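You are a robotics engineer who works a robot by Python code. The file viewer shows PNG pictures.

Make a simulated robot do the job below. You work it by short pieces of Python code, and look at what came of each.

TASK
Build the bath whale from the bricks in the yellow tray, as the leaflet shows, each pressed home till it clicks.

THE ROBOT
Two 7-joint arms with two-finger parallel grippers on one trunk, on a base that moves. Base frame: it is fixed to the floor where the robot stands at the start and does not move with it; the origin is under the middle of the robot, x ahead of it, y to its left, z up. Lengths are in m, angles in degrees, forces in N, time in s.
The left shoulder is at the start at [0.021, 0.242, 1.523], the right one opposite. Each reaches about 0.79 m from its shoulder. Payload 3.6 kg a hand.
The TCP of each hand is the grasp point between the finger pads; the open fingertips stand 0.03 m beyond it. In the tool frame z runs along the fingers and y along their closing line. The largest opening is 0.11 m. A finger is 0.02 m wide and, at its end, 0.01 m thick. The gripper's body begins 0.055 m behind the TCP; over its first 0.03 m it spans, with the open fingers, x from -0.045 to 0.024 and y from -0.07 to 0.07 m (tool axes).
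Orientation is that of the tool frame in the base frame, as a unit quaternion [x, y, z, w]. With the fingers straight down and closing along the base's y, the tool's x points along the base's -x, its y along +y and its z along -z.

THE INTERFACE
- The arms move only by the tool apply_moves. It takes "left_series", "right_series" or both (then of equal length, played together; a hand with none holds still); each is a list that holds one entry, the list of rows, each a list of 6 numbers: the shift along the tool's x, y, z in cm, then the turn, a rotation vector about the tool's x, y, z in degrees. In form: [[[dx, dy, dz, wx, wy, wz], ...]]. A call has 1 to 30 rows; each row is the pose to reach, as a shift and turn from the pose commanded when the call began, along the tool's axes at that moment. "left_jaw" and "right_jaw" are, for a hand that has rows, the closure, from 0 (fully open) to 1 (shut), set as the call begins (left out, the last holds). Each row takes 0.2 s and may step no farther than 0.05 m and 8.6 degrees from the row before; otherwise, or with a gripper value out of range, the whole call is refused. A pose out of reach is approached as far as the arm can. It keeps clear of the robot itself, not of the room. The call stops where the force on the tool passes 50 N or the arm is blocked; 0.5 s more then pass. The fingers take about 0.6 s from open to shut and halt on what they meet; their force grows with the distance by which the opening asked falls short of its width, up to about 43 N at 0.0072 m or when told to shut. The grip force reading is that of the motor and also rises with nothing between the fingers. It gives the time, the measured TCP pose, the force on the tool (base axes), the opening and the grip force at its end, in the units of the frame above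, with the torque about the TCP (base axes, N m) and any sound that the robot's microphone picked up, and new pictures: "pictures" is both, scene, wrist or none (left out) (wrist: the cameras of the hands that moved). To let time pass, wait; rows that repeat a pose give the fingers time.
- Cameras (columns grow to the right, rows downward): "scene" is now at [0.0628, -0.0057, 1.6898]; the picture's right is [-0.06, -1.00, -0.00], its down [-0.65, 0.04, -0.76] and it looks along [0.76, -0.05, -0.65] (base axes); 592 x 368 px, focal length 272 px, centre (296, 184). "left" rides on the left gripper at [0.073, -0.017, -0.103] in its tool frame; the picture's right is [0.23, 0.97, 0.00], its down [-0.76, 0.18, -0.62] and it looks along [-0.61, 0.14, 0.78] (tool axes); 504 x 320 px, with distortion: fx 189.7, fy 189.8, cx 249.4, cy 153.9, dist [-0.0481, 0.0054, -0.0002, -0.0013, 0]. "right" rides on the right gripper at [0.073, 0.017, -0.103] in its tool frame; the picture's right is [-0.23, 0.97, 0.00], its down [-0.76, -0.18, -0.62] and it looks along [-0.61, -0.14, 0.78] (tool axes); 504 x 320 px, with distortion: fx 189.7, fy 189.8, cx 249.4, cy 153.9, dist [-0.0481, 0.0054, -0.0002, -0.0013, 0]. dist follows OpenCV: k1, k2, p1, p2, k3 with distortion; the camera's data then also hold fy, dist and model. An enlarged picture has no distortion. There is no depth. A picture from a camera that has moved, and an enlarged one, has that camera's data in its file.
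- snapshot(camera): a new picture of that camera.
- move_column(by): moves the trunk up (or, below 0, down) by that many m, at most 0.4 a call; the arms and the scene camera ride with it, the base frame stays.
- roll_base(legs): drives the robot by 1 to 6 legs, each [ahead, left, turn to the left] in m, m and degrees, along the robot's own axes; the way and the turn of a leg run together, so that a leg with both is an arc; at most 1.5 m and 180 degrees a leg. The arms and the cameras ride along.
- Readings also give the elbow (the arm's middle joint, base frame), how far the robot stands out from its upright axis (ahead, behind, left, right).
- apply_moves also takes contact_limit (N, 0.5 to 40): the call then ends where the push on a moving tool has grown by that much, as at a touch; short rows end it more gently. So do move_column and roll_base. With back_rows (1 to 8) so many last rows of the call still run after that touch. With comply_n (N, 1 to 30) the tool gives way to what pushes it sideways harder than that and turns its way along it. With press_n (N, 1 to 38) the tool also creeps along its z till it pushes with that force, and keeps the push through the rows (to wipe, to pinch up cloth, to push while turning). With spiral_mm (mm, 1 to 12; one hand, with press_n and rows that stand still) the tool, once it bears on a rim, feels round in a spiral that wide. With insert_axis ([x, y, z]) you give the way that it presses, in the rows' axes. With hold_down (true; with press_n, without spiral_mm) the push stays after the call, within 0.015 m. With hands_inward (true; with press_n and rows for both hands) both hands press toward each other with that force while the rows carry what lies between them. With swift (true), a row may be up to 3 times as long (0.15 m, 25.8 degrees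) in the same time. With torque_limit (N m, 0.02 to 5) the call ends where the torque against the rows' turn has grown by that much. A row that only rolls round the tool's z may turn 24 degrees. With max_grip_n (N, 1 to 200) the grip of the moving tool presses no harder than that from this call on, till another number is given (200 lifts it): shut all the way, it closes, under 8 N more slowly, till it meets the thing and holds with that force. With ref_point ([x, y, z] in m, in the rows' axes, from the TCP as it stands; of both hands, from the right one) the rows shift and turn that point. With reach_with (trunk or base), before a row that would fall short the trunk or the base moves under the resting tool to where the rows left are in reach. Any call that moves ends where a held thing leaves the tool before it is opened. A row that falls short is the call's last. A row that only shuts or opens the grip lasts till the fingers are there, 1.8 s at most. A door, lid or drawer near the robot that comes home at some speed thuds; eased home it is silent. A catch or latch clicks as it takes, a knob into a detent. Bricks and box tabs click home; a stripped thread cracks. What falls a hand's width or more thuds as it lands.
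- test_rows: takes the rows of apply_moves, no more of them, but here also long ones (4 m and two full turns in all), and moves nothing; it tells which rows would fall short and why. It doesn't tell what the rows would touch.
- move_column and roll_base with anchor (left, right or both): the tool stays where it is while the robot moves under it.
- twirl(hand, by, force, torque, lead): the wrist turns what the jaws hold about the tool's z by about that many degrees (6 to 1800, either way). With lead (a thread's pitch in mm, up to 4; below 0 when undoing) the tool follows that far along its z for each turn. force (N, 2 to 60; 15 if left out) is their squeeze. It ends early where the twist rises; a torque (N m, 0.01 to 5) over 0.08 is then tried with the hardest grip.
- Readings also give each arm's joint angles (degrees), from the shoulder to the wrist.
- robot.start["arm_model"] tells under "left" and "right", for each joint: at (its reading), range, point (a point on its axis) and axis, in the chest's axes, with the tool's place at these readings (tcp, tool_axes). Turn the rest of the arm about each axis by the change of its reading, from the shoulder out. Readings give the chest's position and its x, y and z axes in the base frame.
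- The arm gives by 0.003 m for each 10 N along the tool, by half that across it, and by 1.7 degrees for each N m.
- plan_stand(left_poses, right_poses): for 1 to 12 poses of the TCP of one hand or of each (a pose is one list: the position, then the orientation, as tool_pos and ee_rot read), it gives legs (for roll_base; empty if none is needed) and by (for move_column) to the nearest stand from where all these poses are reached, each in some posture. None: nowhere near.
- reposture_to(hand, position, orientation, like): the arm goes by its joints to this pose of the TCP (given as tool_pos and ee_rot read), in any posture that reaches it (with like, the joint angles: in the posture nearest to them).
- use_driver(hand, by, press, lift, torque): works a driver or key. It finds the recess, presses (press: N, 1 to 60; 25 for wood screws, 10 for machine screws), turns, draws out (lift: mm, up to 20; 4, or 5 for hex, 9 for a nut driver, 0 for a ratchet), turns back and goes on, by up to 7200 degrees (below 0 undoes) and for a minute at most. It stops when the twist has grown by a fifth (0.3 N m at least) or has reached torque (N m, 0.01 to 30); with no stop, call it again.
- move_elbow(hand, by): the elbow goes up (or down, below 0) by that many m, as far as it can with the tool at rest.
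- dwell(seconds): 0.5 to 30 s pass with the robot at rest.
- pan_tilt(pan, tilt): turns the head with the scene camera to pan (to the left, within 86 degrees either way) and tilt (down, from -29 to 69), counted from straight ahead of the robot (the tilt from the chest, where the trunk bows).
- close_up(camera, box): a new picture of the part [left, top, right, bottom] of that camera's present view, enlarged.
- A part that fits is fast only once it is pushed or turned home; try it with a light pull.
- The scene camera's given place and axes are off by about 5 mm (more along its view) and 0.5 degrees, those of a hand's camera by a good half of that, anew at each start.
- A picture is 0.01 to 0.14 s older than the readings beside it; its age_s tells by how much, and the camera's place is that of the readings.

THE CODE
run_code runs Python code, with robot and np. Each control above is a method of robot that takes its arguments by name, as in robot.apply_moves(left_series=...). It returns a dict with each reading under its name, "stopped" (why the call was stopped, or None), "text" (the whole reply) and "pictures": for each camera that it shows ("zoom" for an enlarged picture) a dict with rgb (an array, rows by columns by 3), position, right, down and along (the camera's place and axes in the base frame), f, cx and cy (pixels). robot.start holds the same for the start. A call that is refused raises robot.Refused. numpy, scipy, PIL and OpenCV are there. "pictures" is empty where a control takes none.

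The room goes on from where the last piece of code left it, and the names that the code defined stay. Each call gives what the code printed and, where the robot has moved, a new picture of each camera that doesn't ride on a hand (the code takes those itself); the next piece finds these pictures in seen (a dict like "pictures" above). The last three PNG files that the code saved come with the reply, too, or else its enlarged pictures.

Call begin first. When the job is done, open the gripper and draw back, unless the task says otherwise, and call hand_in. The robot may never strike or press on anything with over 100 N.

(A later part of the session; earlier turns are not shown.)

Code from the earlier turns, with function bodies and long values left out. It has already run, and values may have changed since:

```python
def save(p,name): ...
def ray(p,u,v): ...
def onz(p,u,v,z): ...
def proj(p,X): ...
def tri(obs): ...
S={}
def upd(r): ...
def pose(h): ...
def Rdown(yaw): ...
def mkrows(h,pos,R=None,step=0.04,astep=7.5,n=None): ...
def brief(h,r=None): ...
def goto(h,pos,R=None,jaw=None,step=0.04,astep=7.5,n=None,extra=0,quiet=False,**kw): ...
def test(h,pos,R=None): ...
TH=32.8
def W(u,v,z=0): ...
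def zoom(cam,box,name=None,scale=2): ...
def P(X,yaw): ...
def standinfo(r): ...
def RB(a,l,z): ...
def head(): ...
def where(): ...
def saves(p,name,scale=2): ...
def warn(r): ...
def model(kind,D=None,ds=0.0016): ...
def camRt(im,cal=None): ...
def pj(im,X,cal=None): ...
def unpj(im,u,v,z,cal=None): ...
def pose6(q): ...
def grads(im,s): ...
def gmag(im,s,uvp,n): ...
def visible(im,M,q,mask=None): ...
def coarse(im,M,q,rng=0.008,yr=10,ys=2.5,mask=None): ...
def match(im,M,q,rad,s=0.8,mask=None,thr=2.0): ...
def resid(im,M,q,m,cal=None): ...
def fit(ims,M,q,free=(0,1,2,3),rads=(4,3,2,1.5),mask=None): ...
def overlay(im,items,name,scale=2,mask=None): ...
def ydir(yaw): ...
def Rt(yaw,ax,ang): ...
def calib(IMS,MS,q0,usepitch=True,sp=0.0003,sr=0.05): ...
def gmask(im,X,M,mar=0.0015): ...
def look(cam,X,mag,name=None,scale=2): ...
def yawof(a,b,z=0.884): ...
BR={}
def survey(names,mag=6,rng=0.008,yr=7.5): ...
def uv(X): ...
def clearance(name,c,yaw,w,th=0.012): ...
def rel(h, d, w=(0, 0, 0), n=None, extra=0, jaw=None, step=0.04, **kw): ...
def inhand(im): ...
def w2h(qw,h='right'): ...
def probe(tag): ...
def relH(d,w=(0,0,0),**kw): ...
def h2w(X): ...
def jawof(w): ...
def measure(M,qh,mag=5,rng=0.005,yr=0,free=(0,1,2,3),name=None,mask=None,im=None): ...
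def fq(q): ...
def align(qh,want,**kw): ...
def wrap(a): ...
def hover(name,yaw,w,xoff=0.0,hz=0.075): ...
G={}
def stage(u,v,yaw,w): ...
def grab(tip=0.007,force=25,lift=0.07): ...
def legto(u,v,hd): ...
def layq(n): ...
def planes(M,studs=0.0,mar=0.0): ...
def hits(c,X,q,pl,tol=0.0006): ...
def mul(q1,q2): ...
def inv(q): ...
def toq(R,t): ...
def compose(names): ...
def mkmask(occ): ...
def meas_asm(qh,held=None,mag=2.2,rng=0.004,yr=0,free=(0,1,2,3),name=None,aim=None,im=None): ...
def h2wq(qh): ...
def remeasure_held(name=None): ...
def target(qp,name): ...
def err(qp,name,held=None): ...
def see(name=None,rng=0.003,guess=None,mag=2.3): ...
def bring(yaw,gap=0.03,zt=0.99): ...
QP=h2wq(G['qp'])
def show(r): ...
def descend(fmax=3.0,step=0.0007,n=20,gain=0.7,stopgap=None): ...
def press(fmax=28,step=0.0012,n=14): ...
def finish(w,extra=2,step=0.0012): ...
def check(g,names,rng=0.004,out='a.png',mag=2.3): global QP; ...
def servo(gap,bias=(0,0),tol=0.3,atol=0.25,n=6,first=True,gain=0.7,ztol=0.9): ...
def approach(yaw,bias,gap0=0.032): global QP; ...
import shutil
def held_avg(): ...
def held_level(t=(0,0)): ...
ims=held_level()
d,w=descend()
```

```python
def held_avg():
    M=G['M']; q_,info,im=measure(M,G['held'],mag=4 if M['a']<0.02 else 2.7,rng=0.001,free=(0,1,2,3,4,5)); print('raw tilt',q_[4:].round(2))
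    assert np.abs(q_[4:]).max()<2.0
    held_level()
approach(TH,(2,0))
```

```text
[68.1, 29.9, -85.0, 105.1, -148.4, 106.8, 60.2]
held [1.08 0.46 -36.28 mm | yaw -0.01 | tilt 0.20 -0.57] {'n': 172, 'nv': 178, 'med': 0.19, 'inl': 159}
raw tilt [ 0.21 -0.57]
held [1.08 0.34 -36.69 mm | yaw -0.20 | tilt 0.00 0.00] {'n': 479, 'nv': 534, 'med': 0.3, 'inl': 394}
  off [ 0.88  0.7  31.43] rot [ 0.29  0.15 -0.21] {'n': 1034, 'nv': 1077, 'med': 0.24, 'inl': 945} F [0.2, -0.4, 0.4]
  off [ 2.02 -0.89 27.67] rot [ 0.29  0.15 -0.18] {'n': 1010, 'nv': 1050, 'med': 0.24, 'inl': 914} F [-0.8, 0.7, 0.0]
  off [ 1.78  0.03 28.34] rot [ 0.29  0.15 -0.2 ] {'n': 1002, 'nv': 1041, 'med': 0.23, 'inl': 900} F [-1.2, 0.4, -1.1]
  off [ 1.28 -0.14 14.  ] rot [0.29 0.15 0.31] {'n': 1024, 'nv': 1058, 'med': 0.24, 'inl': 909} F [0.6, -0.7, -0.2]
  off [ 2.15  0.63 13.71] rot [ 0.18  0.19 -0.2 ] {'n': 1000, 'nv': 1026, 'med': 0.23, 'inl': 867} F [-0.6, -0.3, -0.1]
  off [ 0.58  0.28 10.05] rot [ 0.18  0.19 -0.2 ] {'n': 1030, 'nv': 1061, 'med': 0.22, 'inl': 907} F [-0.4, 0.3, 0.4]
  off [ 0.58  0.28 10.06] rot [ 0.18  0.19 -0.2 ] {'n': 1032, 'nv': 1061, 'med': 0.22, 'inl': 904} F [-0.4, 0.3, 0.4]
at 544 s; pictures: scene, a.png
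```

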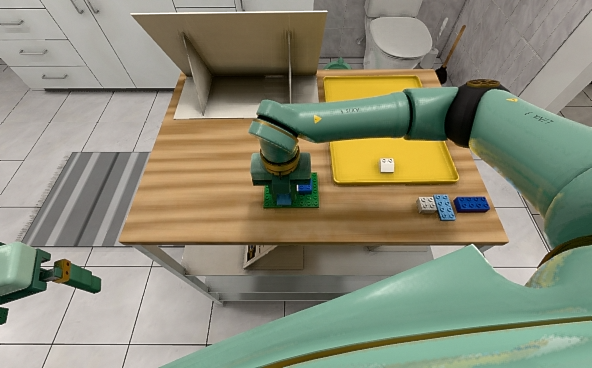

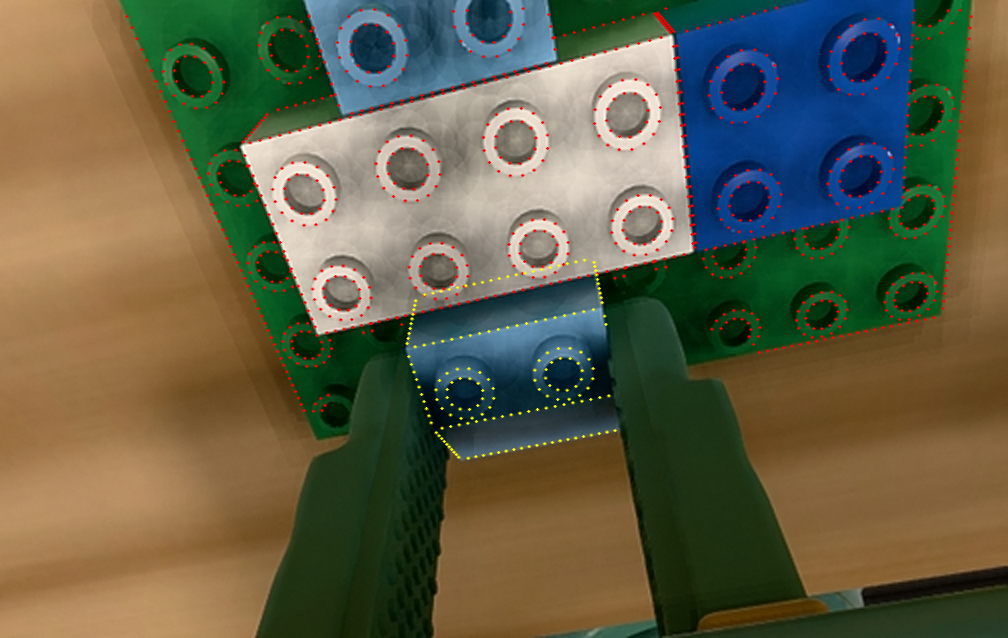

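```python
def seat(fmax=25):
    d,w=descend(n=24)
    if np.abs(d[:2]).max()<0.55 and d[2]<4.1:
        r=press(fmax=fmax); ok='click' in r['text']
    else: ok=False
    see('a.png',guess=G['qp']); print('clicked',ok,S['right_ft_torque']); return ok
if seat(): finish(0.044)
```

```text
off [ 0.25 -0.9   9.67] rot [ 0.18  0.19 -0.21] {'n': 1013, 'nv': 1037, 'med': 0.23, 'inl': 870} F [0.4, 0.3, -0.4]
  off [-0.38 -0.64  8.91] rot [ 0.18  0.19 -0.21] {'n': 991, 'nv': 1020, 'med': 0.24, 'inl': 851} F [0.3, 0.0, -0.2]
  off [0.31 0.3  8.22] rot [ 0.18  0.19 -0.21] {'n': 996, 'nv': 1018, 'med': 0.23, 'inl': 861} F [-0.1, -0.6, 0.9]
  off [0.01 0.09 7.76] rot [ 0.18  0.19 -0.21] {'n': 973, 'nv': 1000, 'med': 0.24, 'inl': 844} F [0.8, -0.5, -0.4]
  off [ 0.71 -0.18  6.31] rot [ 0.18  0.19 -0.21] {'n': 994, 'nv': 1026, 'med': 0.22, 'inl': 875} F [0.5, -0.4, -0.5]
  off [0.16 0.17 5.62] rot [ 0.18  0.19 -0.2 ] {'n': 1011, 'nv': 1039, 'med': 0.23, 'inl': 872} F [0.4, -0.1, -0.1]
  off [-0.13 -0.09  5.18] rot [ 0.18  0.19 -0.21] {'n': 1000, 'nv': 1041, 'med': 0.24, 'inl': 873} F [-0.1, 1.0, -1.1]
  off [ 0.05 -0.03  3.83] rot [ 0.18  0.19 -0.25] {'n': 991, 'nv': 1018, 'med': 0.23, 'inl': 853} F [-0.3, -0.2, 0.9]
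  off [ 0.03 -0.04  3.72] rot [ 0.18  0.19 -0.26] {'n': 989, 'nv': 1019, 'med': 0.24, 'inl': 849} F [0.3, -0.6, 1.3]
  off [ 0.02 -0.06  3.47] rot [ 0.18  0.19 -0.25] {'n': 973, 'nv': 1019, 'med': 0.23, 'inl': 852} F [-0.3, 1.2, 3.0]
  off [ 0.06 -0.02  3.48] rot [ 0.25  0.04 -0.2 ] {'n': 1009, 'nv': 1041, 'med': 0.24, 'inl': 895} F [-0.2, 0.3, 4.0]
  off [ 0.09 -0.03  3.06] rot [ 0.32  0.26 -0.22] {'n': 993, 'nv': 1028, 'med': 0.24, 'inl': 893} F [-1.9, 0.7, 7.6]
  off [ 0.08 -0.04  3.06] rot [ 0.32  0.26 -0.22] {'n': 995, 'nv': 1028, 'med': 0.24, 'inl': 889} F [-1.6, 0.9, 7.8]
  off [ 0.06 -0.01  2.14] rot [ 0.39  0.12 -0.21] {'n': 999, 'nv': 1033, 'med': 0.24, 'inl': 881} F [-1.6, 1.9, 9.5]
  off [ 0.06 -0.    0.95] rot [ 0.14  0.08 -0.16] {'n': 978, 'nv': 1012, 'med': 0.24, 'inl': 867} F [1.2, 0.6, 9.4]
   >> ['heard: click']
  off [ 0.07 -0.03  0.38] rot [ 0.18  0.19 -0.24] {'n': 973, 'nv': 1010, 'med': 0.24, 'inl': 872} F [-1.9, -0.1, 9.3]
  off [ 0.07 -0.03  0.38] rot [ 0.18  0.19 -0.24] {'n': 975, 'nv': 1010, 'med': 0.23, 'inl': 869} F [-1.9, -0.1, 9.3]
clicked True [0.05, -0.03, 0.02]
  off [ 0.06 -0.02  0.34] rot [ 0.07  0.22 -0.22] {'n': 996, 'nv': 1030, 'med': 0.24, 'inl': 880} F [-1.9, 0.6, 12.0]
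  off [ 0.04 -0.04  0.31] rot [-0.04  0.25 -0.23] {'n': 993, 'nv': 1029, 'med': 0.24, 'inl': 874} F [-1.9, 0.7, 15.9]
  off [ 0.03 -0.04  0.33] rot [-0.04  0.25 -0.22] {'n': 1008, 'nv': 1043, 'med': 0.24, 'inl': 885} F [-1.7, -0.7, 5.1]
right pos [0.9867 0.0004 0.9044] z [-0.0013 -0.0025 -1.    ] yaw 33.1 F [0.8, 0.7, 0.0] w 0.0443 gf 0.1 stop None
asm [-29.82 17.39 -86.00 mm | yaw -90.50 | tilt 0.25 0.05] {'n': 1624, 'nv': 1670, 'med': 0.27, 'inl': 1399}
plate [0.4732 0.4709 0.8599] -89.69
slopeA seat error [-0.07 0.03 0.94 mm | yaw 0.03 | tilt 0.00 0.00] {'n': 157, 'nv': 158, 'med': 0.13, 'inl': 150}
at 563 s; pictures: scene, a.png
```

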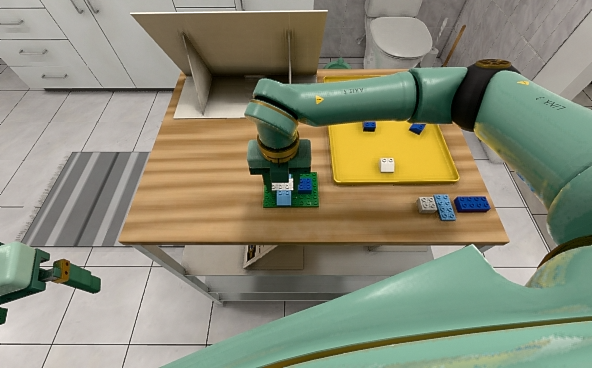

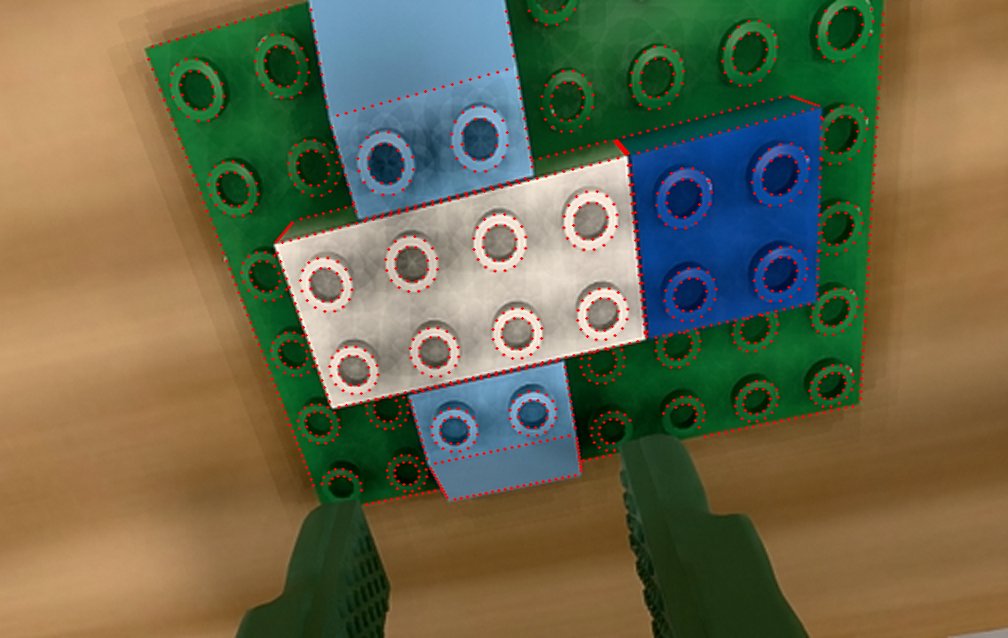

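```python
relH([0,0,0.04])
test('right',W(0.52,0.06,1.0),Rdown(TH+90))
goto('right',W(0.52,0.1,1.0),Rdown(TH+90),quiet=True); print(S['right_joint angles'])
look('scene',QP[:3]+[0,0,0.015],7,'b.png')
hover('blue24',TH+90,0.044); print(S['right_joint angles'],uv(S['right_elbow']))
grab(tip=0.008,force=200)
```

```text
every row is in reach
[77.7, 105.2, -93.2, 128.5, -124.0, 85.6, -70.1]
[0.38 0.22 -72.98 mm | yaw -179.74 | tilt 0.56 0.17] {'n': 383, 'nv': 384, 'med': 0.2, 'inl': 363}
[0.88 -0.81 -76.14 mm | yaw 179.76 | tilt 0.05 0.16] {'n': 382, 'nv': 384, 'med': 0.21, 'inl': 354}
[0.12 -0.86 -74.39 mm | yaw 180.07 | tilt -0.36 -0.06] {'n': 381, 'nv': 384, 'med': 0.2, 'inl': 362}
[73.1, 102.3, -102.0, 119.1, -122.5, 69.4, -69.1] [ 0.7236 -0.0739  1.2779]
over [-0.82 0.95 -56.06 mm | yaw 180.04 | tilt 0.21 -0.15] {'n': 381, 'nv': 384, 'med': 0.22, 'inl': 363}
down [0.78 0.94 -37.73 mm | yaw 180.06 | tilt 0.21 -0.15] {'n': 380, 'nv': 384, 'med': 0.24, 'inl': 354}
right pos [0.7698 0.3657 0.8969] z [-0.0045  0.0002 -1.    ] yaw 122.77 F [0.2, -0.8, 1.0] w 0.0301 gf 42.9 stop None
held [0.06 0.35 -36.85 mm | yaw 180.02 | tilt -0.14 0.07] {'n': 354, 'nv': 357, 'med': 0.2, 'inl': 327} 0.0301
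at 578 s; pictures: scene, b.png, a.png
```

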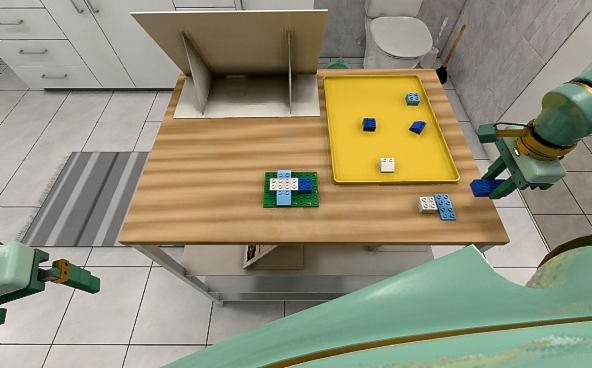

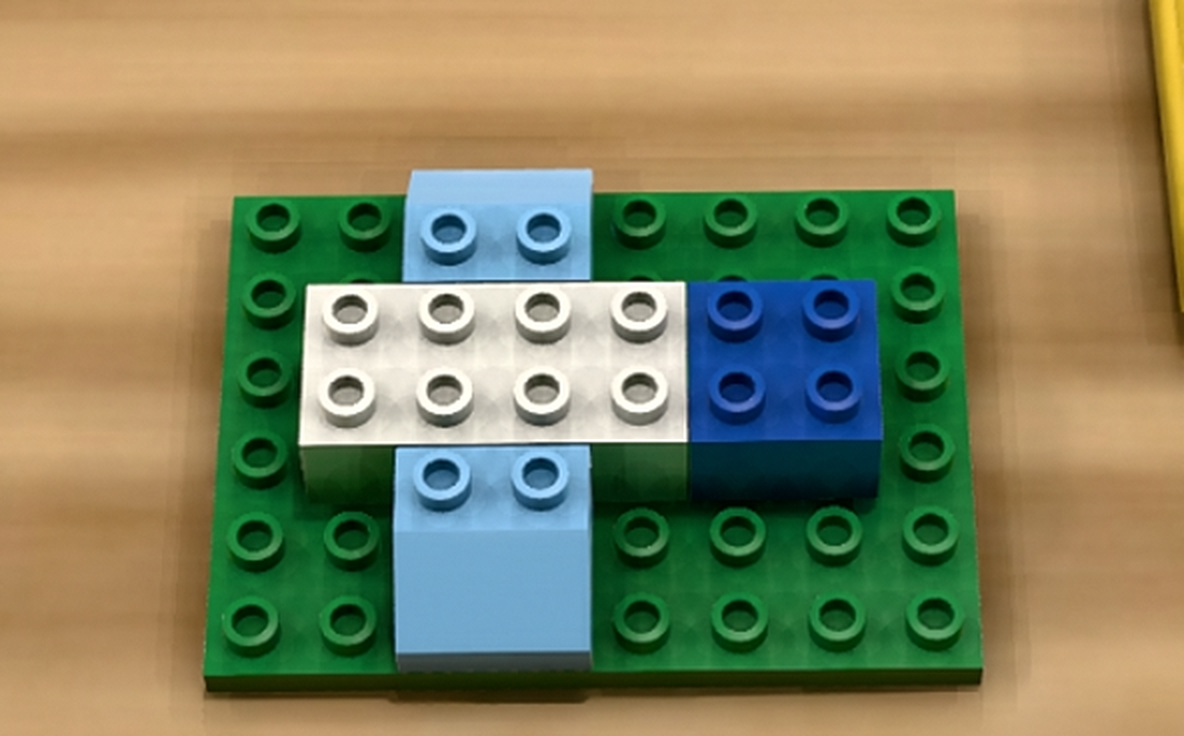

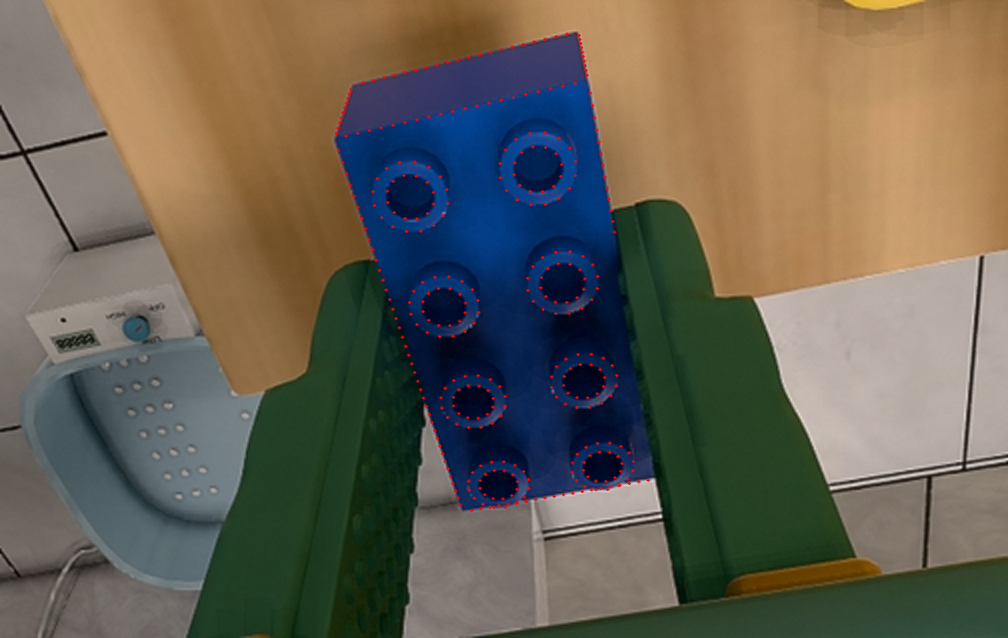

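```python
def approach(yaw,bias,gap0=0.032,zt=1.0):
    global QP
    bring(yaw,gap=gap0,zt=zt); held_avg()
    servo(gap0-0.004,bias,tol=0.8,atol=0.35); QP=h2wq(G['qp']); QP[4:]=0
    servo(0.014,bias,tol=0.9,atol=0.35,first=False,ztol=2,n=3); assert not S['stopped']
    servo(0.009,np.array(bias)*0.2,tol=0.5,atol=0.35,first=False,ztol=1.2,n=4); assert not S['stopped']
    see('a.png',guess=G['qp'])
approach(TH+90,(0,0))
```

```text
[78.7, 32.7, -93.0, 102.7, -135.9, 98.6, -29.2]
held [0.05 0.25 -36.88 mm | yaw 180.01 | tilt 0.07 0.07] {'n': 351, 'nv': 357, 'med': 0.2, 'inl': 320}
raw tilt [0.07 0.06]
held [0.01 0.30 -36.84 mm | yaw 180.01 | tilt 0.00 0.00] {'n': 1051, 'nv': 1071, 'med': 0.21, 'inl': 951}
  off [-1.34 -1.64 29.66] rot [-0.19 -0.36  0.21] {'n': 664, 'nv': 711, 'med': 0.23, 'inl': 560} F [-1.0, 0.5, 0.4]
  off [-0.38  0.54 28.72] rot [-0.04 -0.41  0.22] {'n': 649, 'nv': 697, 'med': 0.23, 'inl': 519} F [0.5, 0.5, -0.1]
  off [ 0.5   0.77 13.99] rot [-0.04 -0.41 -0.26] {'n': 621, 'nv': 657, 'med': 0.26, 'inl': 479} F [-0.9, -0.6, -0.2]
  off [-0.03  0.78  9.18] rot [-0.14 -0.47 -0.29] {'n': 621, 'nv': 656, 'med': 0.24, 'inl': 490} F [-0.2, -0.2, -0.6]
  off [-0.34  1.1   9.56] rot [-0.21  0.15  0.22] {'n': 620, 'nv': 648, 'med': 0.24, 'inl': 476} F [-0.1, -0.1, -0.1]
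  off [-0.41 -0.59  9.05] rot [-0.21  0.15  0.18] {'n': 605, 'nv': 636, 'med': 0.23, 'inl': 455} F [0.1, 0.1, -0.5]
  off [-0.62 -0.19  8.65] rot [-0.16  0.05 -0.32] {'n': 613, 'nv': 645, 'med': 0.26, 'inl': 484} F [0.2, -0.2, -0.7]
  off [-0.62 -0.19  8.66] rot [-0.16  0.05 -0.32] {'n': 613, 'nv': 645, 'med': 0.26, 'inl': 481} F [0.2, -0.2, -0.7]
at 588 s; pictures: scene, a.png
```

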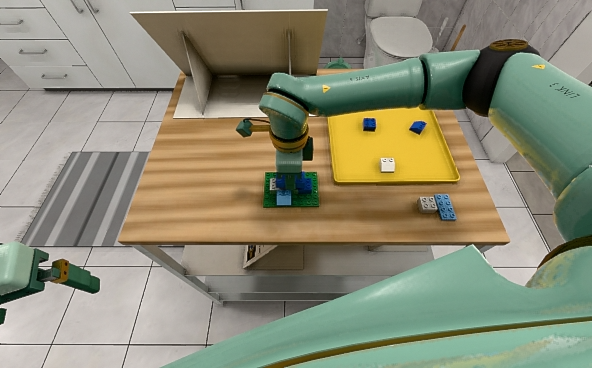

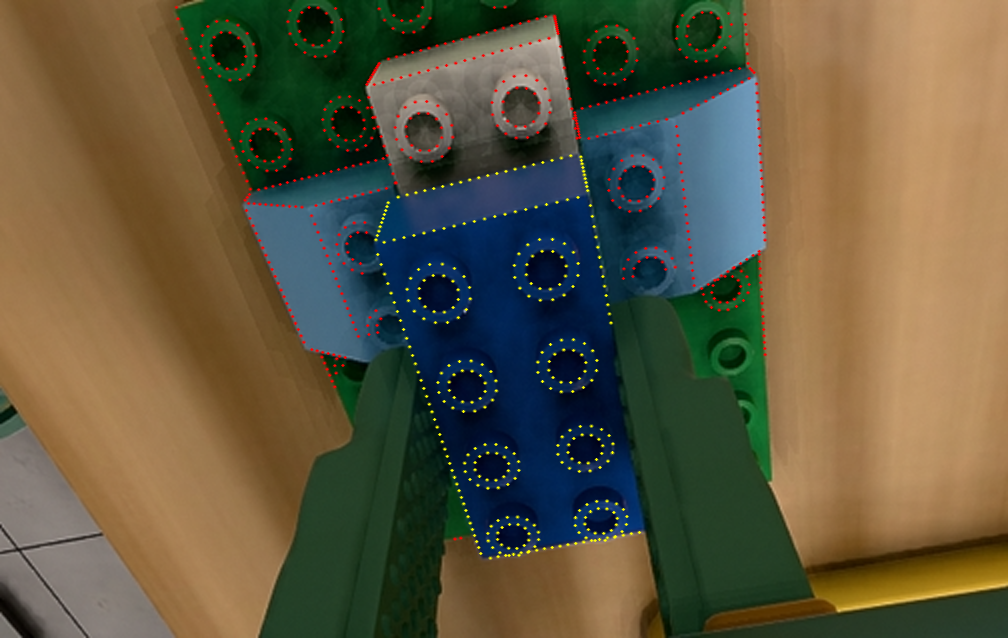

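```python
if seat(fmax=32): finish(0.044,extra=3)
```

```text
off [ 0.13 -0.95  8.22] rot [-0.16  0.05 -0.28] {'n': 584, 'nv': 613, 'med': 0.28, 'inl': 459} F [0.3, 0.2, -0.3]
  off [-0.06  0.41  7.78] rot [-0.16  0.05 -0.28] {'n': 635, 'nv': 669, 'med': 0.29, 'inl': 487} F [-0.6, 0.7, 0.4]
  off [-0.24 -0.23  7.24] rot [-0.16  0.05 -0.3 ] {'n': 609, 'nv': 641, 'med': 0.24, 'inl': 474} F [0.4, 0.3, 1.0]
  off [0.42 0.3  6.61] rot [-0.16  0.05 -0.27] {'n': 619, 'nv': 655, 'med': 0.26, 'inl': 488} F [-0.9, 0.2, -0.2]
  off [0.05 0.02 4.55] rot [-0.16  0.05 -0.28] {'n': 610, 'nv': 642, 'med': 0.27, 'inl': 466} F [-0.7, 0.4, -0.5]
  off [ 0.04 -0.02  4.55] rot [-0.16  0.05 -0.29] {'n': 609, 'nv': 641, 'med': 0.26, 'inl': 477} F [-0.5, -0.3, 0.6]
  off [-1.19  0.27  4.08] rot [-0.16  0.05 -0.27] {'n': 613, 'nv': 646, 'med': 0.27, 'inl': 473} F [0.0, 0.0, 0.6]
  off [-0.02 -0.33  3.58] rot [-0.16  0.05 -0.19] {'n': 629, 'nv': 655, 'med': 0.27, 'inl': 483} F [-0.2, 0.1, 0.8]
  off [0.31 0.03 3.3 ] rot [-0.16  0.05  0.08] {'n': 622, 'nv': 654, 'med': 0.26, 'inl': 479} F [-0.1, 0.2, 1.1]
  off [0.28 0.02 3.07] rot [0.  0.  0.1] {'n': 625, 'nv': 657, 'med': 0.28, 'inl': 484} F [-1.4, -0.6, 2.7]
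  off [0.28 0.01 3.05] rot [0.  0.  0.1] {'n': 621, 'nv': 657, 'med': 0.29, 'inl': 476} F [-1.0, 0.9, 2.8]
  off [0.31 0.03 2.77] rot [-0.16  0.05  0.08] {'n': 626, 'nv': 658, 'med': 0.27, 'inl': 482} F [-1.3, 1.6, 6.0]
  off [0.34 0.03 2.66] rot [-0.01  0.26  0.09] {'n': 626, 'nv': 656, 'med': 0.26, 'inl': 469} F [-1.2, -0.7, 7.4]
  off [0.29 0.02 2.62] rot [-0.11  0.2   0.1 ] {'n': 637, 'nv': 660, 'med': 0.27, 'inl': 485} F [1.2, -0.2, 10.0]
  off [0.3  0.02 2.36] rot [0.15 0.21 0.11] {'n': 627, 'nv': 656, 'med': 0.25, 'inl': 492} F [-0.8, 0.6, 15.3]
  off [0.3  0.01 2.36] rot [0.15 0.21 0.11] {'n': 630, 'nv': 656, 'med': 0.26, 'inl': 495} F [-1.2, -0.4, 14.5]
  off [0.29 0.04 0.17] rot [-0.11  0.2   0.1 ] {'n': 616, 'nv': 648, 'med': 0.26, 'inl': 474} F [-0.2, 1.6, 15.2]
  off [0.3  0.04 0.05] rot [-0.31  0.09  0.08] {'n': 628, 'nv': 655, 'med': 0.23, 'inl': 475} F [0.5, 3.7, 14.9]
   >> ['heard: click']
  off [ 0.28  0.05 -0.48] rot [-0.16  0.05  0.07] {'n': 617, 'nv': 642, 'med': 0.27, 'inl': 458} F [-1.3, 4.4, 16.5]
  off [ 0.28  0.05 -0.47] rot [-0.16  0.05  0.07] {'n': 614, 'nv': 641, 'med': 0.27, 'inl': 459} F [-1.3, 4.4, 16.5]
clicked True [0.17, 0.06, 0.01]
  off [ 0.28  0.02 -0.44] rot [-0.16  0.05  0.08] {'n': 616, 'nv': 643, 'med': 0.25, 'inl': 477} F [-1.8, 4.1, 19.7]
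  off [ 0.28  0.02 -0.45] rot [-0.16  0.05  0.07] {'n': 615, 'nv': 643, 'med': 0.26, 'inl': 470} F [-1.4, 5.1, 22.9]
  off [ 0.28  0.02 -0.45] rot [-0.16  0.05  0.07] {'n': 618, 'nv': 644, 'med': 0.26, 'inl': 476} F [-3.8, 3.5, 26.5]
  off [ 0.28  0.02 -0.45] rot [-0.16  0.05  0.07] {'n': 617, 'nv': 643, 'med': 0.26, 'inl': 466} F [-0.6, 2.8, 13.0]
right pos [ 0.9503 -0.0028  0.9228] z [ 0.0027  0.0008 -1.    ] yaw 122.61 F [-0.2, 0.2, -1.2] w 0.0443 gf 0.1 stop None
asm [-1.18 0.30 -102.43 mm | yaw 179.96 | tilt -0.16 0.05] {'n': 1518, 'nv': 1570, 'med': 0.26, 'inl': 1262}
plate [0.472  0.4717 0.8608] -90.07
blue24 seat error [-0.14 -0.07 -0.14 mm | yaw 0.04 | tilt -0.00 -0.00] {'n': 382, 'nv': 384, 'med': 0.18, 'inl': 344}
at 610 s; pictures: scene, a.png
```

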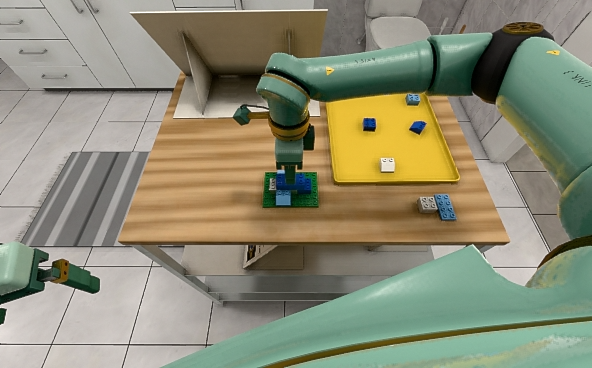

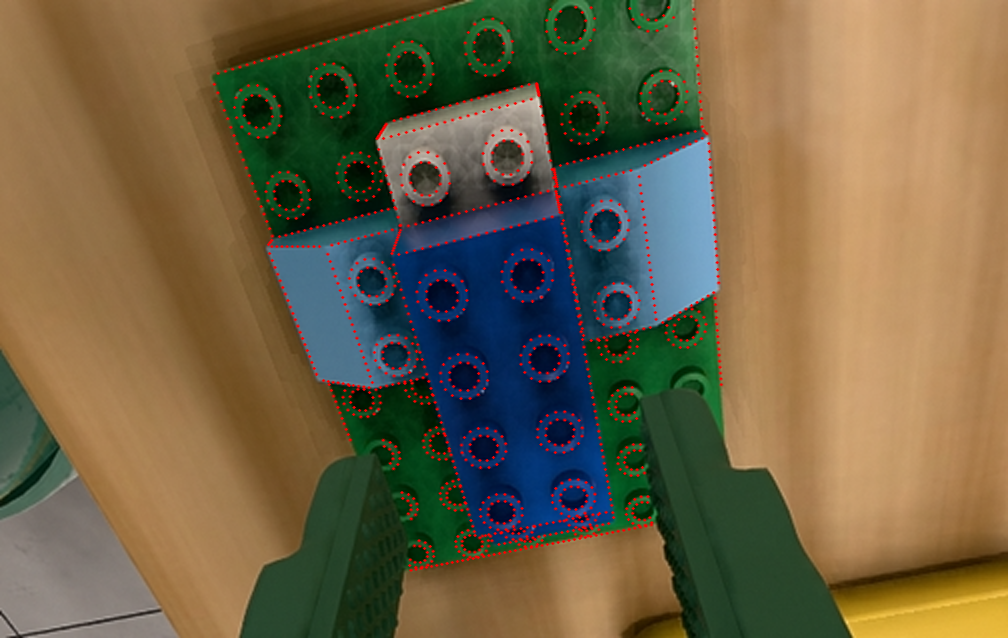

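```python
relH([0,0,0.04])
test('right',BR['blue22b']['q'][:3]+[0,0,0.036],Rdown(TH+85.4))
goto('right',W(0.33,0.27,1.01),Rdown(TH+85),quiet=True)
hover('blue22b',TH+85,0.044,xoff=0.003); print(S['right_joint angles'],uv(S['right_elbow']))
grab(tip=0.006,force=200)
```

```text
every row is in reach
[4.36 -0.54 -77.15 mm | yaw 179.95 | tilt 0.31 -0.08] {'n': 231, 'nv': 232, 'med': 0.21, 'inl': 205}
[4.88 0.60 -75.28 mm | yaw -180.02 | tilt -0.30 -0.18] {'n': 230, 'nv': 232, 'med': 0.22, 'inl': 205}
[3.64 -0.71 -75.63 mm | yaw -180.07 | tilt 0.24 0.27] {'n': 230, 'nv': 232, 'med': 0.19, 'inl': 209}
[80.2, 46.6, -92.4, 63.8, -119.4, 88.0, -73.3] [0.5118 0.1171 1.2092]
over [2.62 0.52 -55.47 mm | yaw -180.07 | tilt 0.22 -0.14] {'n': 225, 'nv': 232, 'med': 0.22, 'inl': 198}
down [3.27 0.74 -35.68 mm | yaw -180.03 | tilt 0.16 -0.04] {'n': 230, 'nv': 232, 'med': 0.24, 'inl': 185}
right pos [0.6714 0.065  0.9006] z [-0.0045  0.0003 -1.    ] yaw 118.15 F [0.2, 0.3, -0.4] w 0.0304 gf 43.5 stop None
held [2.69 0.25 -35.50 mm | yaw -179.99 | tilt 0.15 -0.20] {'n': 200, 'nv': 213, 'med': 0.22, 'inl': 178} 0.0304
at 624 s; pictures: scene, a.png
```

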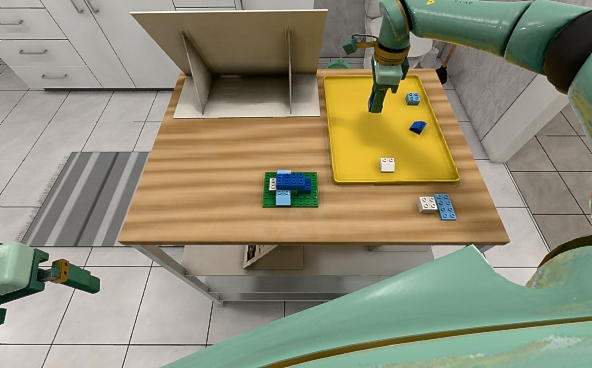

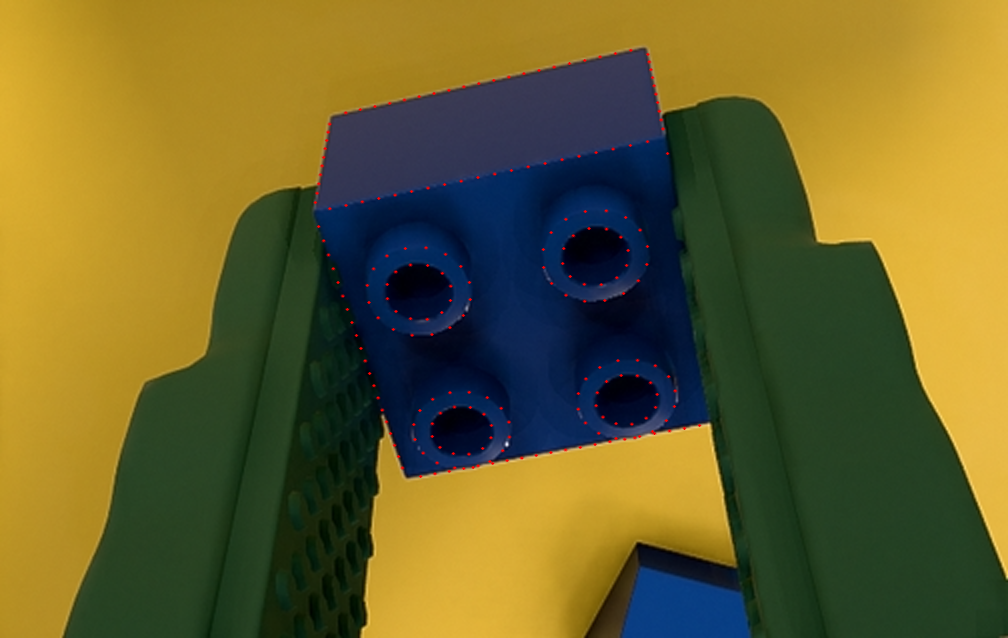

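```python
approach(TH+90,(2,0))
```

```text
[77.7, 41.4, -93.1, 109.0, -136.4, 96.5, -29.8]
held [2.48 0.28 -35.31 mm | yaw -180.10 | tilt 0.13 -0.49] {'n': 201, 'nv': 213, 'med': 0.27, 'inl': 178}
raw tilt [ 0.12 -0.48]
held [2.49 0.36 -35.07 mm | yaw -179.96 | tilt 0.00 0.00] {'n': 611, 'nv': 639, 'med': 0.29, 'inl': 468}
  off [ 0.09  0.84 30.19] rot [ 0.29  0.42 -0.1 ] {'n': 715, 'nv': 736, 'med': 0.26, 'inl': 618} F [0.4, -0.6, -0.3]
  off [ 2.15  0.26 26.77] rot [ 0.09  0.31 -0.17] {'n': 650, 'nv': 674, 'med': 0.27, 'inl': 561} F [0.3, -1.4, 0.3]
  off [ 1.8   0.05 27.91] rot [ 0.09  0.31 -0.16] {'n': 673, 'nv': 690, 'med': 0.28, 'inl': 570} F [0.5, -0.3, 0.1]
  off [ 1.71 -0.08 13.77] rot [0.19 0.37 0.34] {'n': 661, 'nv': 679, 'med': 0.27, 'inl': 571} F [-0.6, 0.3, -0.1]
  off [ 0.05 -0.33  9.87] rot [ 0.09  0.31 -0.12] {'n': 660, 'nv': 684, 'med': 0.28, 'inl': 567} F [0.3, 0.0, -0.2]
  off [ 0.06 -0.33  9.86] rot [ 0.09  0.31 -0.12] {'n': 660, 'nv': 684, 'med': 0.28, 'inl': 571} F [0.3, 0.0, -0.2]
at 632 s; pictures: scene, a.png
```

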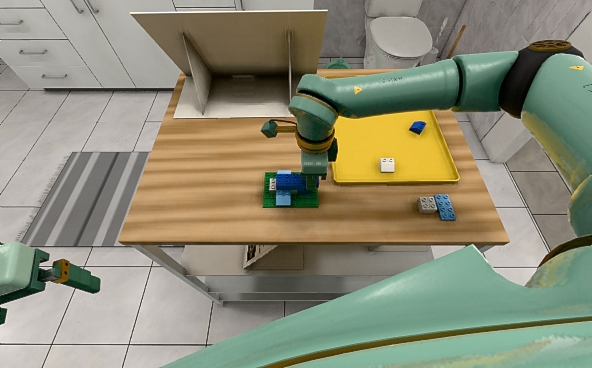

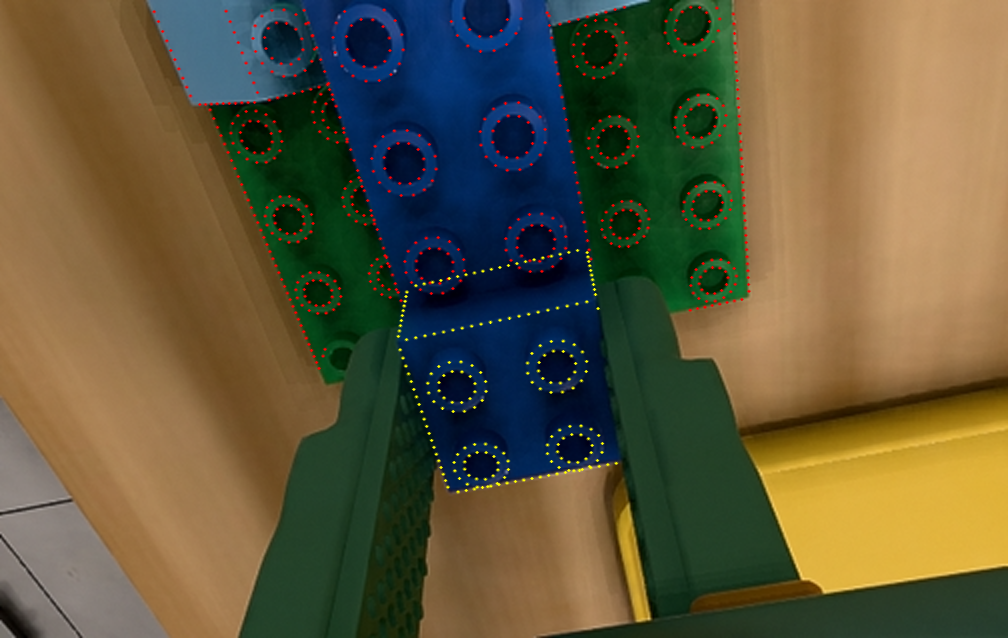

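```python
if seat(fmax=18): finish(0.044,extra=2,step=0.001)
```

```text
off [-0.15 -0.    9.5 ] rot [ 0.09  0.31 -0.1 ] {'n': 669, 'nv': 692, 'med': 0.27, 'inl': 567} F [-0.2, 0.6, -1.0]
  off [-0.2   0.21  7.98] rot [ 0.09  0.31 -0.1 ] {'n': 651, 'nv': 683, 'med': 0.26, 'inl': 562} F [-0.4, -0.1, -0.8]
  off [1.06 0.16 7.31] rot [ 0.09  0.31 -0.11] {'n': 658, 'nv': 685, 'med': 0.25, 'inl': 568} F [0.3, -0.1, -0.2]
  off [-0.19  0.46  6.88] rot [ 0.09  0.31 -0.09] {'n': 652, 'nv': 690, 'med': 0.26, 'inl': 563} F [0.3, 0.0, -0.4]
  off [ 0.79 -0.38  6.46] rot [ 0.09  0.31 -0.11] {'n': 657, 'nv': 684, 'med': 0.26, 'inl': 565} F [-0.8, 0.5, -0.3]
  off [-0.2   1.07  5.45] rot [ 0.09  0.31 -0.08] {'n': 646, 'nv': 673, 'med': 0.27, 'inl': 553} F [0.2, 0.4, -0.3]
  off [-0.2   0.72  5.64] rot [ 0.09  0.31 -0.02] {'n': 639, 'nv': 672, 'med': 0.26, 'inl': 538} F [0.9, 0.4, -0.4]
  off [-0.18 -0.54  5.73] rot [0.09 0.31 0.03] {'n': 666, 'nv': 686, 'med': 0.29, 'inl': 554} F [-0.5, 0.4, 0.4]
  off [-0.18 -0.55  5.65] rot [0.09 0.31 0.04] {'n': 662, 'nv': 686, 'med': 0.29, 'inl': 556} F [0.9, 0.2, 0.6]
  off [-0.2  -0.2   5.25] rot [0.09 0.31 0.05] {'n': 649, 'nv': 675, 'med': 0.28, 'inl': 554} F [-0.5, 0.7, 0.7]
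  off [0.17 0.1  3.79] rot [0.09 0.31 0.06] {'n': 652, 'nv': 681, 'med': 0.25, 'inl': 556} F [0.8, -0.3, -0.8]
  off [0.17 0.1  3.79] rot [0.09 0.31 0.07] {'n': 653, 'nv': 681, 'med': 0.26, 'inl': 563} F [-0.2, 0.3, 0.0]
  off [0.19 0.11 3.13] rot [0.09 0.31 0.12] {'n': 660, 'nv': 689, 'med': 0.29, 'inl': 557} F [-0.5, 0.1, 2.1]
  off [0.17 0.05 2.96] rot [0.25 0.26 0.04] {'n': 654, 'nv': 681, 'med': 0.28, 'inl': 551} F [-2.2, -1.3, 3.8]
  off [0.19 0.09 2.59] rot [0.34 0.58 0.07] {'n': 669, 'nv': 699, 'med': 0.31, 'inl': 578} F [-0.2, -2.4, 4.5]
  off [0.21 0.12 1.95] rot [0.15 0.21 0.09] {'n': 674, 'nv': 693, 'med': 0.27, 'inl': 583} F [0.2, 0.2, 4.3]
  off [0.19 0.16 1.57] rot [0.24 0.52 0.12] {'n': 691, 'nv': 712, 'med': 0.28, 'inl': 589} F [1.8, -0.8, 4.9]
   >> ['heard: click']
  off [0.15 0.15 0.04] rot [0.29 0.42 0.11] {'n': 648, 'nv': 674, 'med': 0.25, 'inl': 558} F [2.0, -0.7, 5.4]
  off [0.15 0.14 0.03] rot [0.29 0.42 0.1 ] {'n': 648, 'nv': 676, 'med': 0.25, 'inl': 557} F [2.0, -0.7, 5.4]
clicked True [-0.01, -0.06, 0.01]
  off [0.17 0.13 0.02] rot [0.29 0.42 0.1 ] {'n': 653, 'nv': 679, 'med': 0.25, 'inl': 567} F [-0.7, -2.5, 7.7]
  off [0.13 0.13 0.06] rot [0.19 0.37 0.08] {'n': 629, 'nv': 659, 'med': 0.28, 'inl': 532} F [-0.6, 1.5, 11.1]
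  off [ 0.15  0.12 -0.01] rot [0.19 0.37 0.06] {'n': 633, 'nv': 661, 'med': 0.28, 'inl': 543} F [-2.4, 0.5, 7.9]
right pos [0.9257 0.0347 0.9203] z [ 0.0016 -0.0054 -1.    ] yaw 122.61 F [-0.2, -0.3, 0.3] w 0.0444 gf 0.1 stop None
asm [-44.24 1.03 -101.97 mm | yaw 179.95 | tilt 0.19 0.37] {'n': 1290, 'nv': 1331, 'med': 0.33, 'inl': 1040}
plate [0.4721 0.4702 0.8626] -90.24
blue22b seat error [-0.63 -0.02 -1.00 mm | yaw 0.04 | tilt -0.00 0.00] {'n': 190, 'nv': 194, 'med': 0.22, 'inl': 149}
at 652 s; pictures: scene, a.png
```

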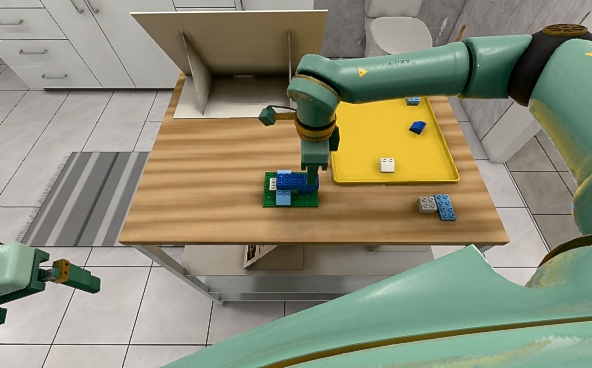

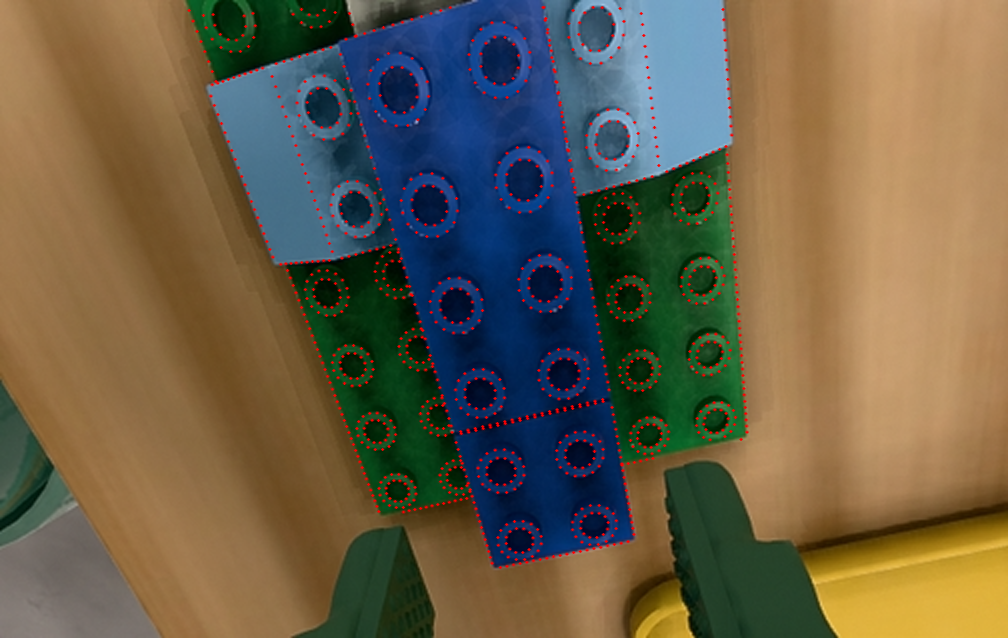

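```python
relH([0,0,0.04])
goto('right',W(0.40,0.25,1.02),Rdown(TH-20),quiet=True); print(S['right_joint angles'])
look('scene',QP[:3]+[0,0,0.02],7,'b.png')
test('right',BR['blueslope']['q'][:3]+[0,0,0.036],Rdown(TH-127))
goto('right',W(0.31,0.15,1.0),Rdown(TH-127),quiet=True); print(S['right_joint angles'])
hover('blueslope',TH-127,0.044,xoff=0.003); print(S['right_joint angles'],uv(S['right_elbow']))
grab(tip=0.005,force=200)
```

```text
[71.8, 67.5, -73.6, 107.6, -133.3, 107.0, 44.9]
every row is in reach
[62.7, 64.6, -58.9, 79.6, -137.7, 108.0, 123.7]
[1.39 0.61 -75.45 mm | yaw 0.21 | tilt 0.07 0.25] {'n': 188, 'nv': 196, 'med': 0.25, 'inl': 163}
[3.21 0.05 -75.51 mm | yaw 0.18 | tilt 0.07 0.25] {'n': 187, 'nv': 196, 'med': 0.27, 'inl': 156}
[58.9, 58.6, -58.3, 64.1, -136.2, 98.7, 118.4] [0.5586 0.0487 1.178 ]
over [4.15 0.65 -56.01 mm | yaw 0.15 | tilt 0.07 0.25] {'n': 181, 'nv': 196, 'med': 0.2, 'inl': 166}
down [3.37 1.32 -32.99 mm | yaw 0.14 | tilt 0.07 0.25] {'n': 175, 'nv': 196, 'med': 0.25, 'inl': 152}
right pos [0.6068 0.1843 0.899 ] z [-0.0016 -0.0042 -1.    ] yaw -94.46 F [0.3, 0.3, 0.6] w 0.0305 gf 42.9 stop None
held [3.34 0.35 -34.41 mm | yaw -0.39 | tilt 0.24 0.01] {'n': 168, 'nv': 176, 'med': 0.2, 'inl': 155} 0.0305
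at 669 s; pictures: scene, b.png, a.png
```

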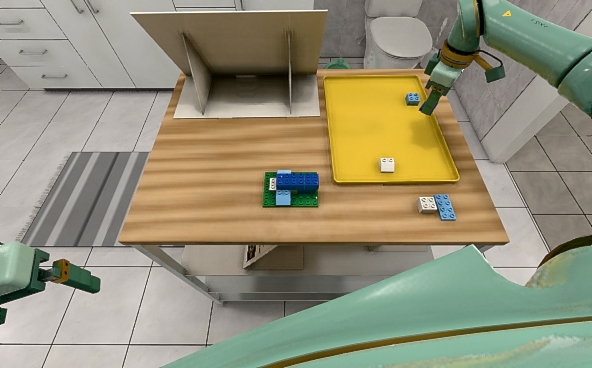

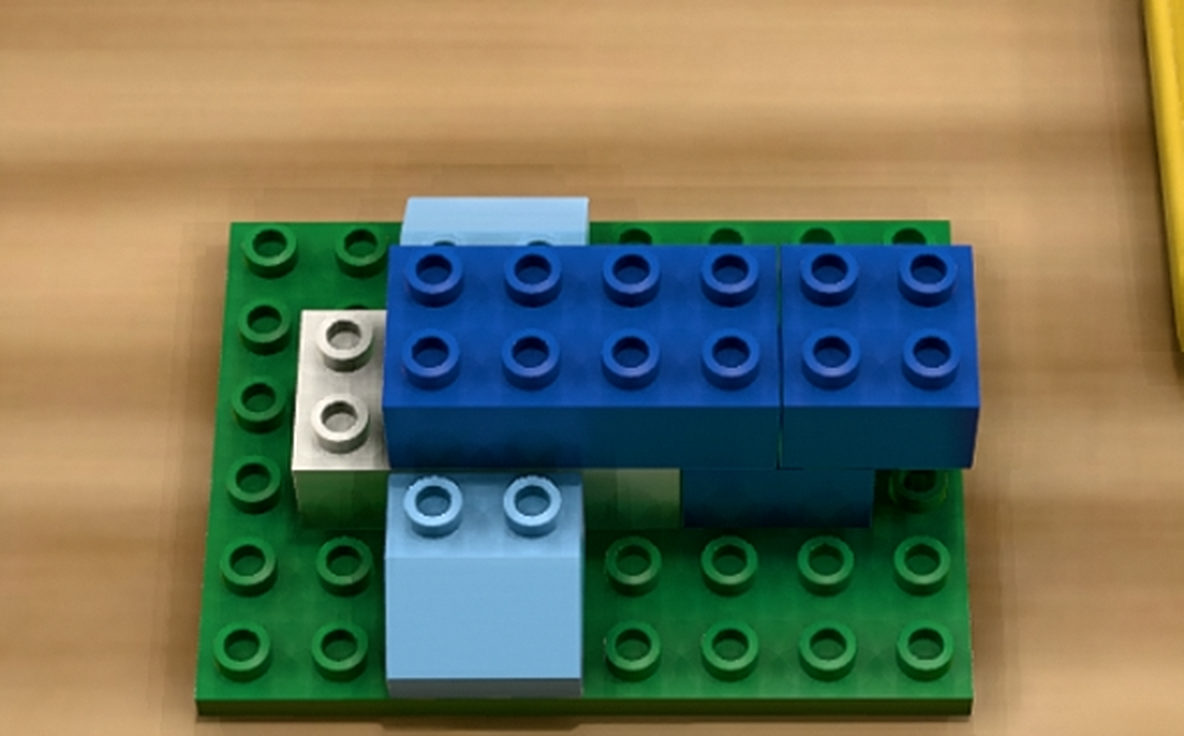

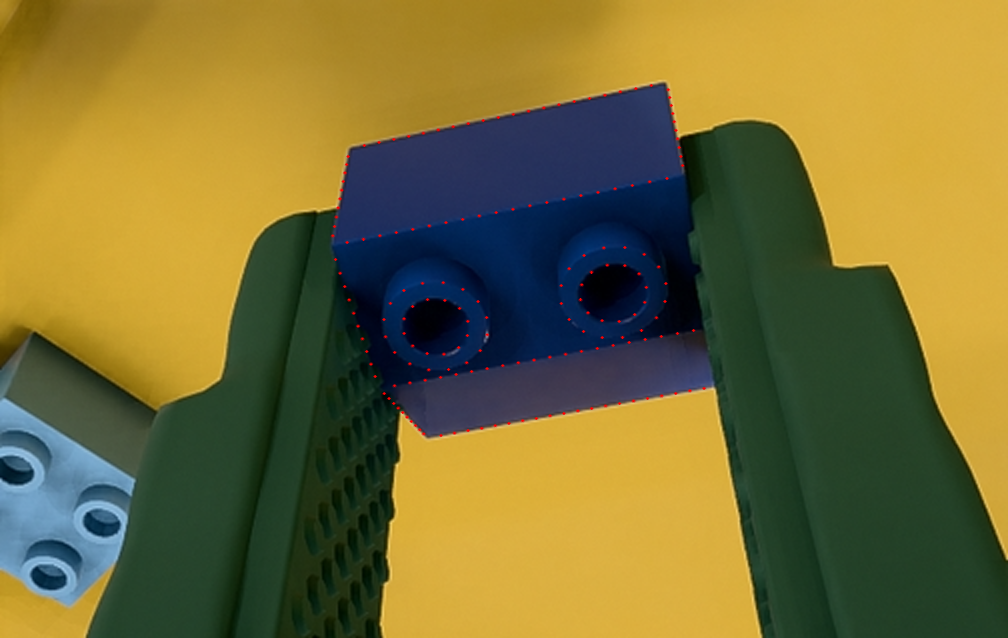

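```python
approach(TH-90,(2,0))
```

```text
[67.8, 24.4, -78.3, 95.4, -151.0, 112.7, 141.1]
held [3.22 0.45 -34.19 mm | yaw -0.39 | tilt 0.37 -0.14] {'n': 169, 'nv': 176, 'med': 0.24, 'inl': 134}
raw tilt [ 0.37 -0.12]
held [3.19 0.29 -34.19 mm | yaw -0.66 | tilt 0.00 0.00] {'n': 501, 'nv': 528, 'med': 0.32, 'inl': 382}
  off [-2.9   0.56 31.67] rot [ 0.25  0.26 -0.48] {'n': 732, 'nv': 769, 'med': 0.28, 'inl': 619} F [0.4, 0.3, -1.0]
  off [ 0.2  -0.63 27.69] rot [ 0.15  0.21 -0.5 ] {'n': 704, 'nv': 735, 'med': 0.27, 'inl': 580} F [-0.1, -1.0, 0.5]
  off [ 2.45 -0.91 28.12] rot [0.25 0.26 0.03] {'n': 696, 'nv': 728, 'med': 0.27, 'inl': 594} F [0.7, 0.2, -0.2]
  off [ 1.75  0.03 27.38] rot [0.25 0.26 0.02] {'n': 696, 'nv': 731, 'med': 0.28, 'inl': 566} F [0.5, 0.4, 0.5]
  off [ 1.31  0.82 13.95] rot [0.25 0.26 0.01] {'n': 690, 'nv': 732, 'med': 0.26, 'inl': 563} F [0.7, -0.2, 0.6]
  off [0.9  0.07 9.81] rot [ 0.25  0.26 -0.01] {'n': 688, 'nv': 725, 'med': 0.29, 'inl': 537} F [0.2, 0.8, 0.0]
  off [ 0.11 -0.16  9.34] rot [0.15 0.21 0.02] {'n': 681, 'nv': 719, 'med': 0.29, 'inl': 534} F [-0.5, 0.4, -0.1]
  off [ 0.11 -0.16  9.34] rot [0.15 0.21 0.03] {'n': 683, 'nv': 720, 'med': 0.29, 'inl': 532} F [-0.5, 0.4, -0.1]
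at 681 s; pictures: scene, a.png
```

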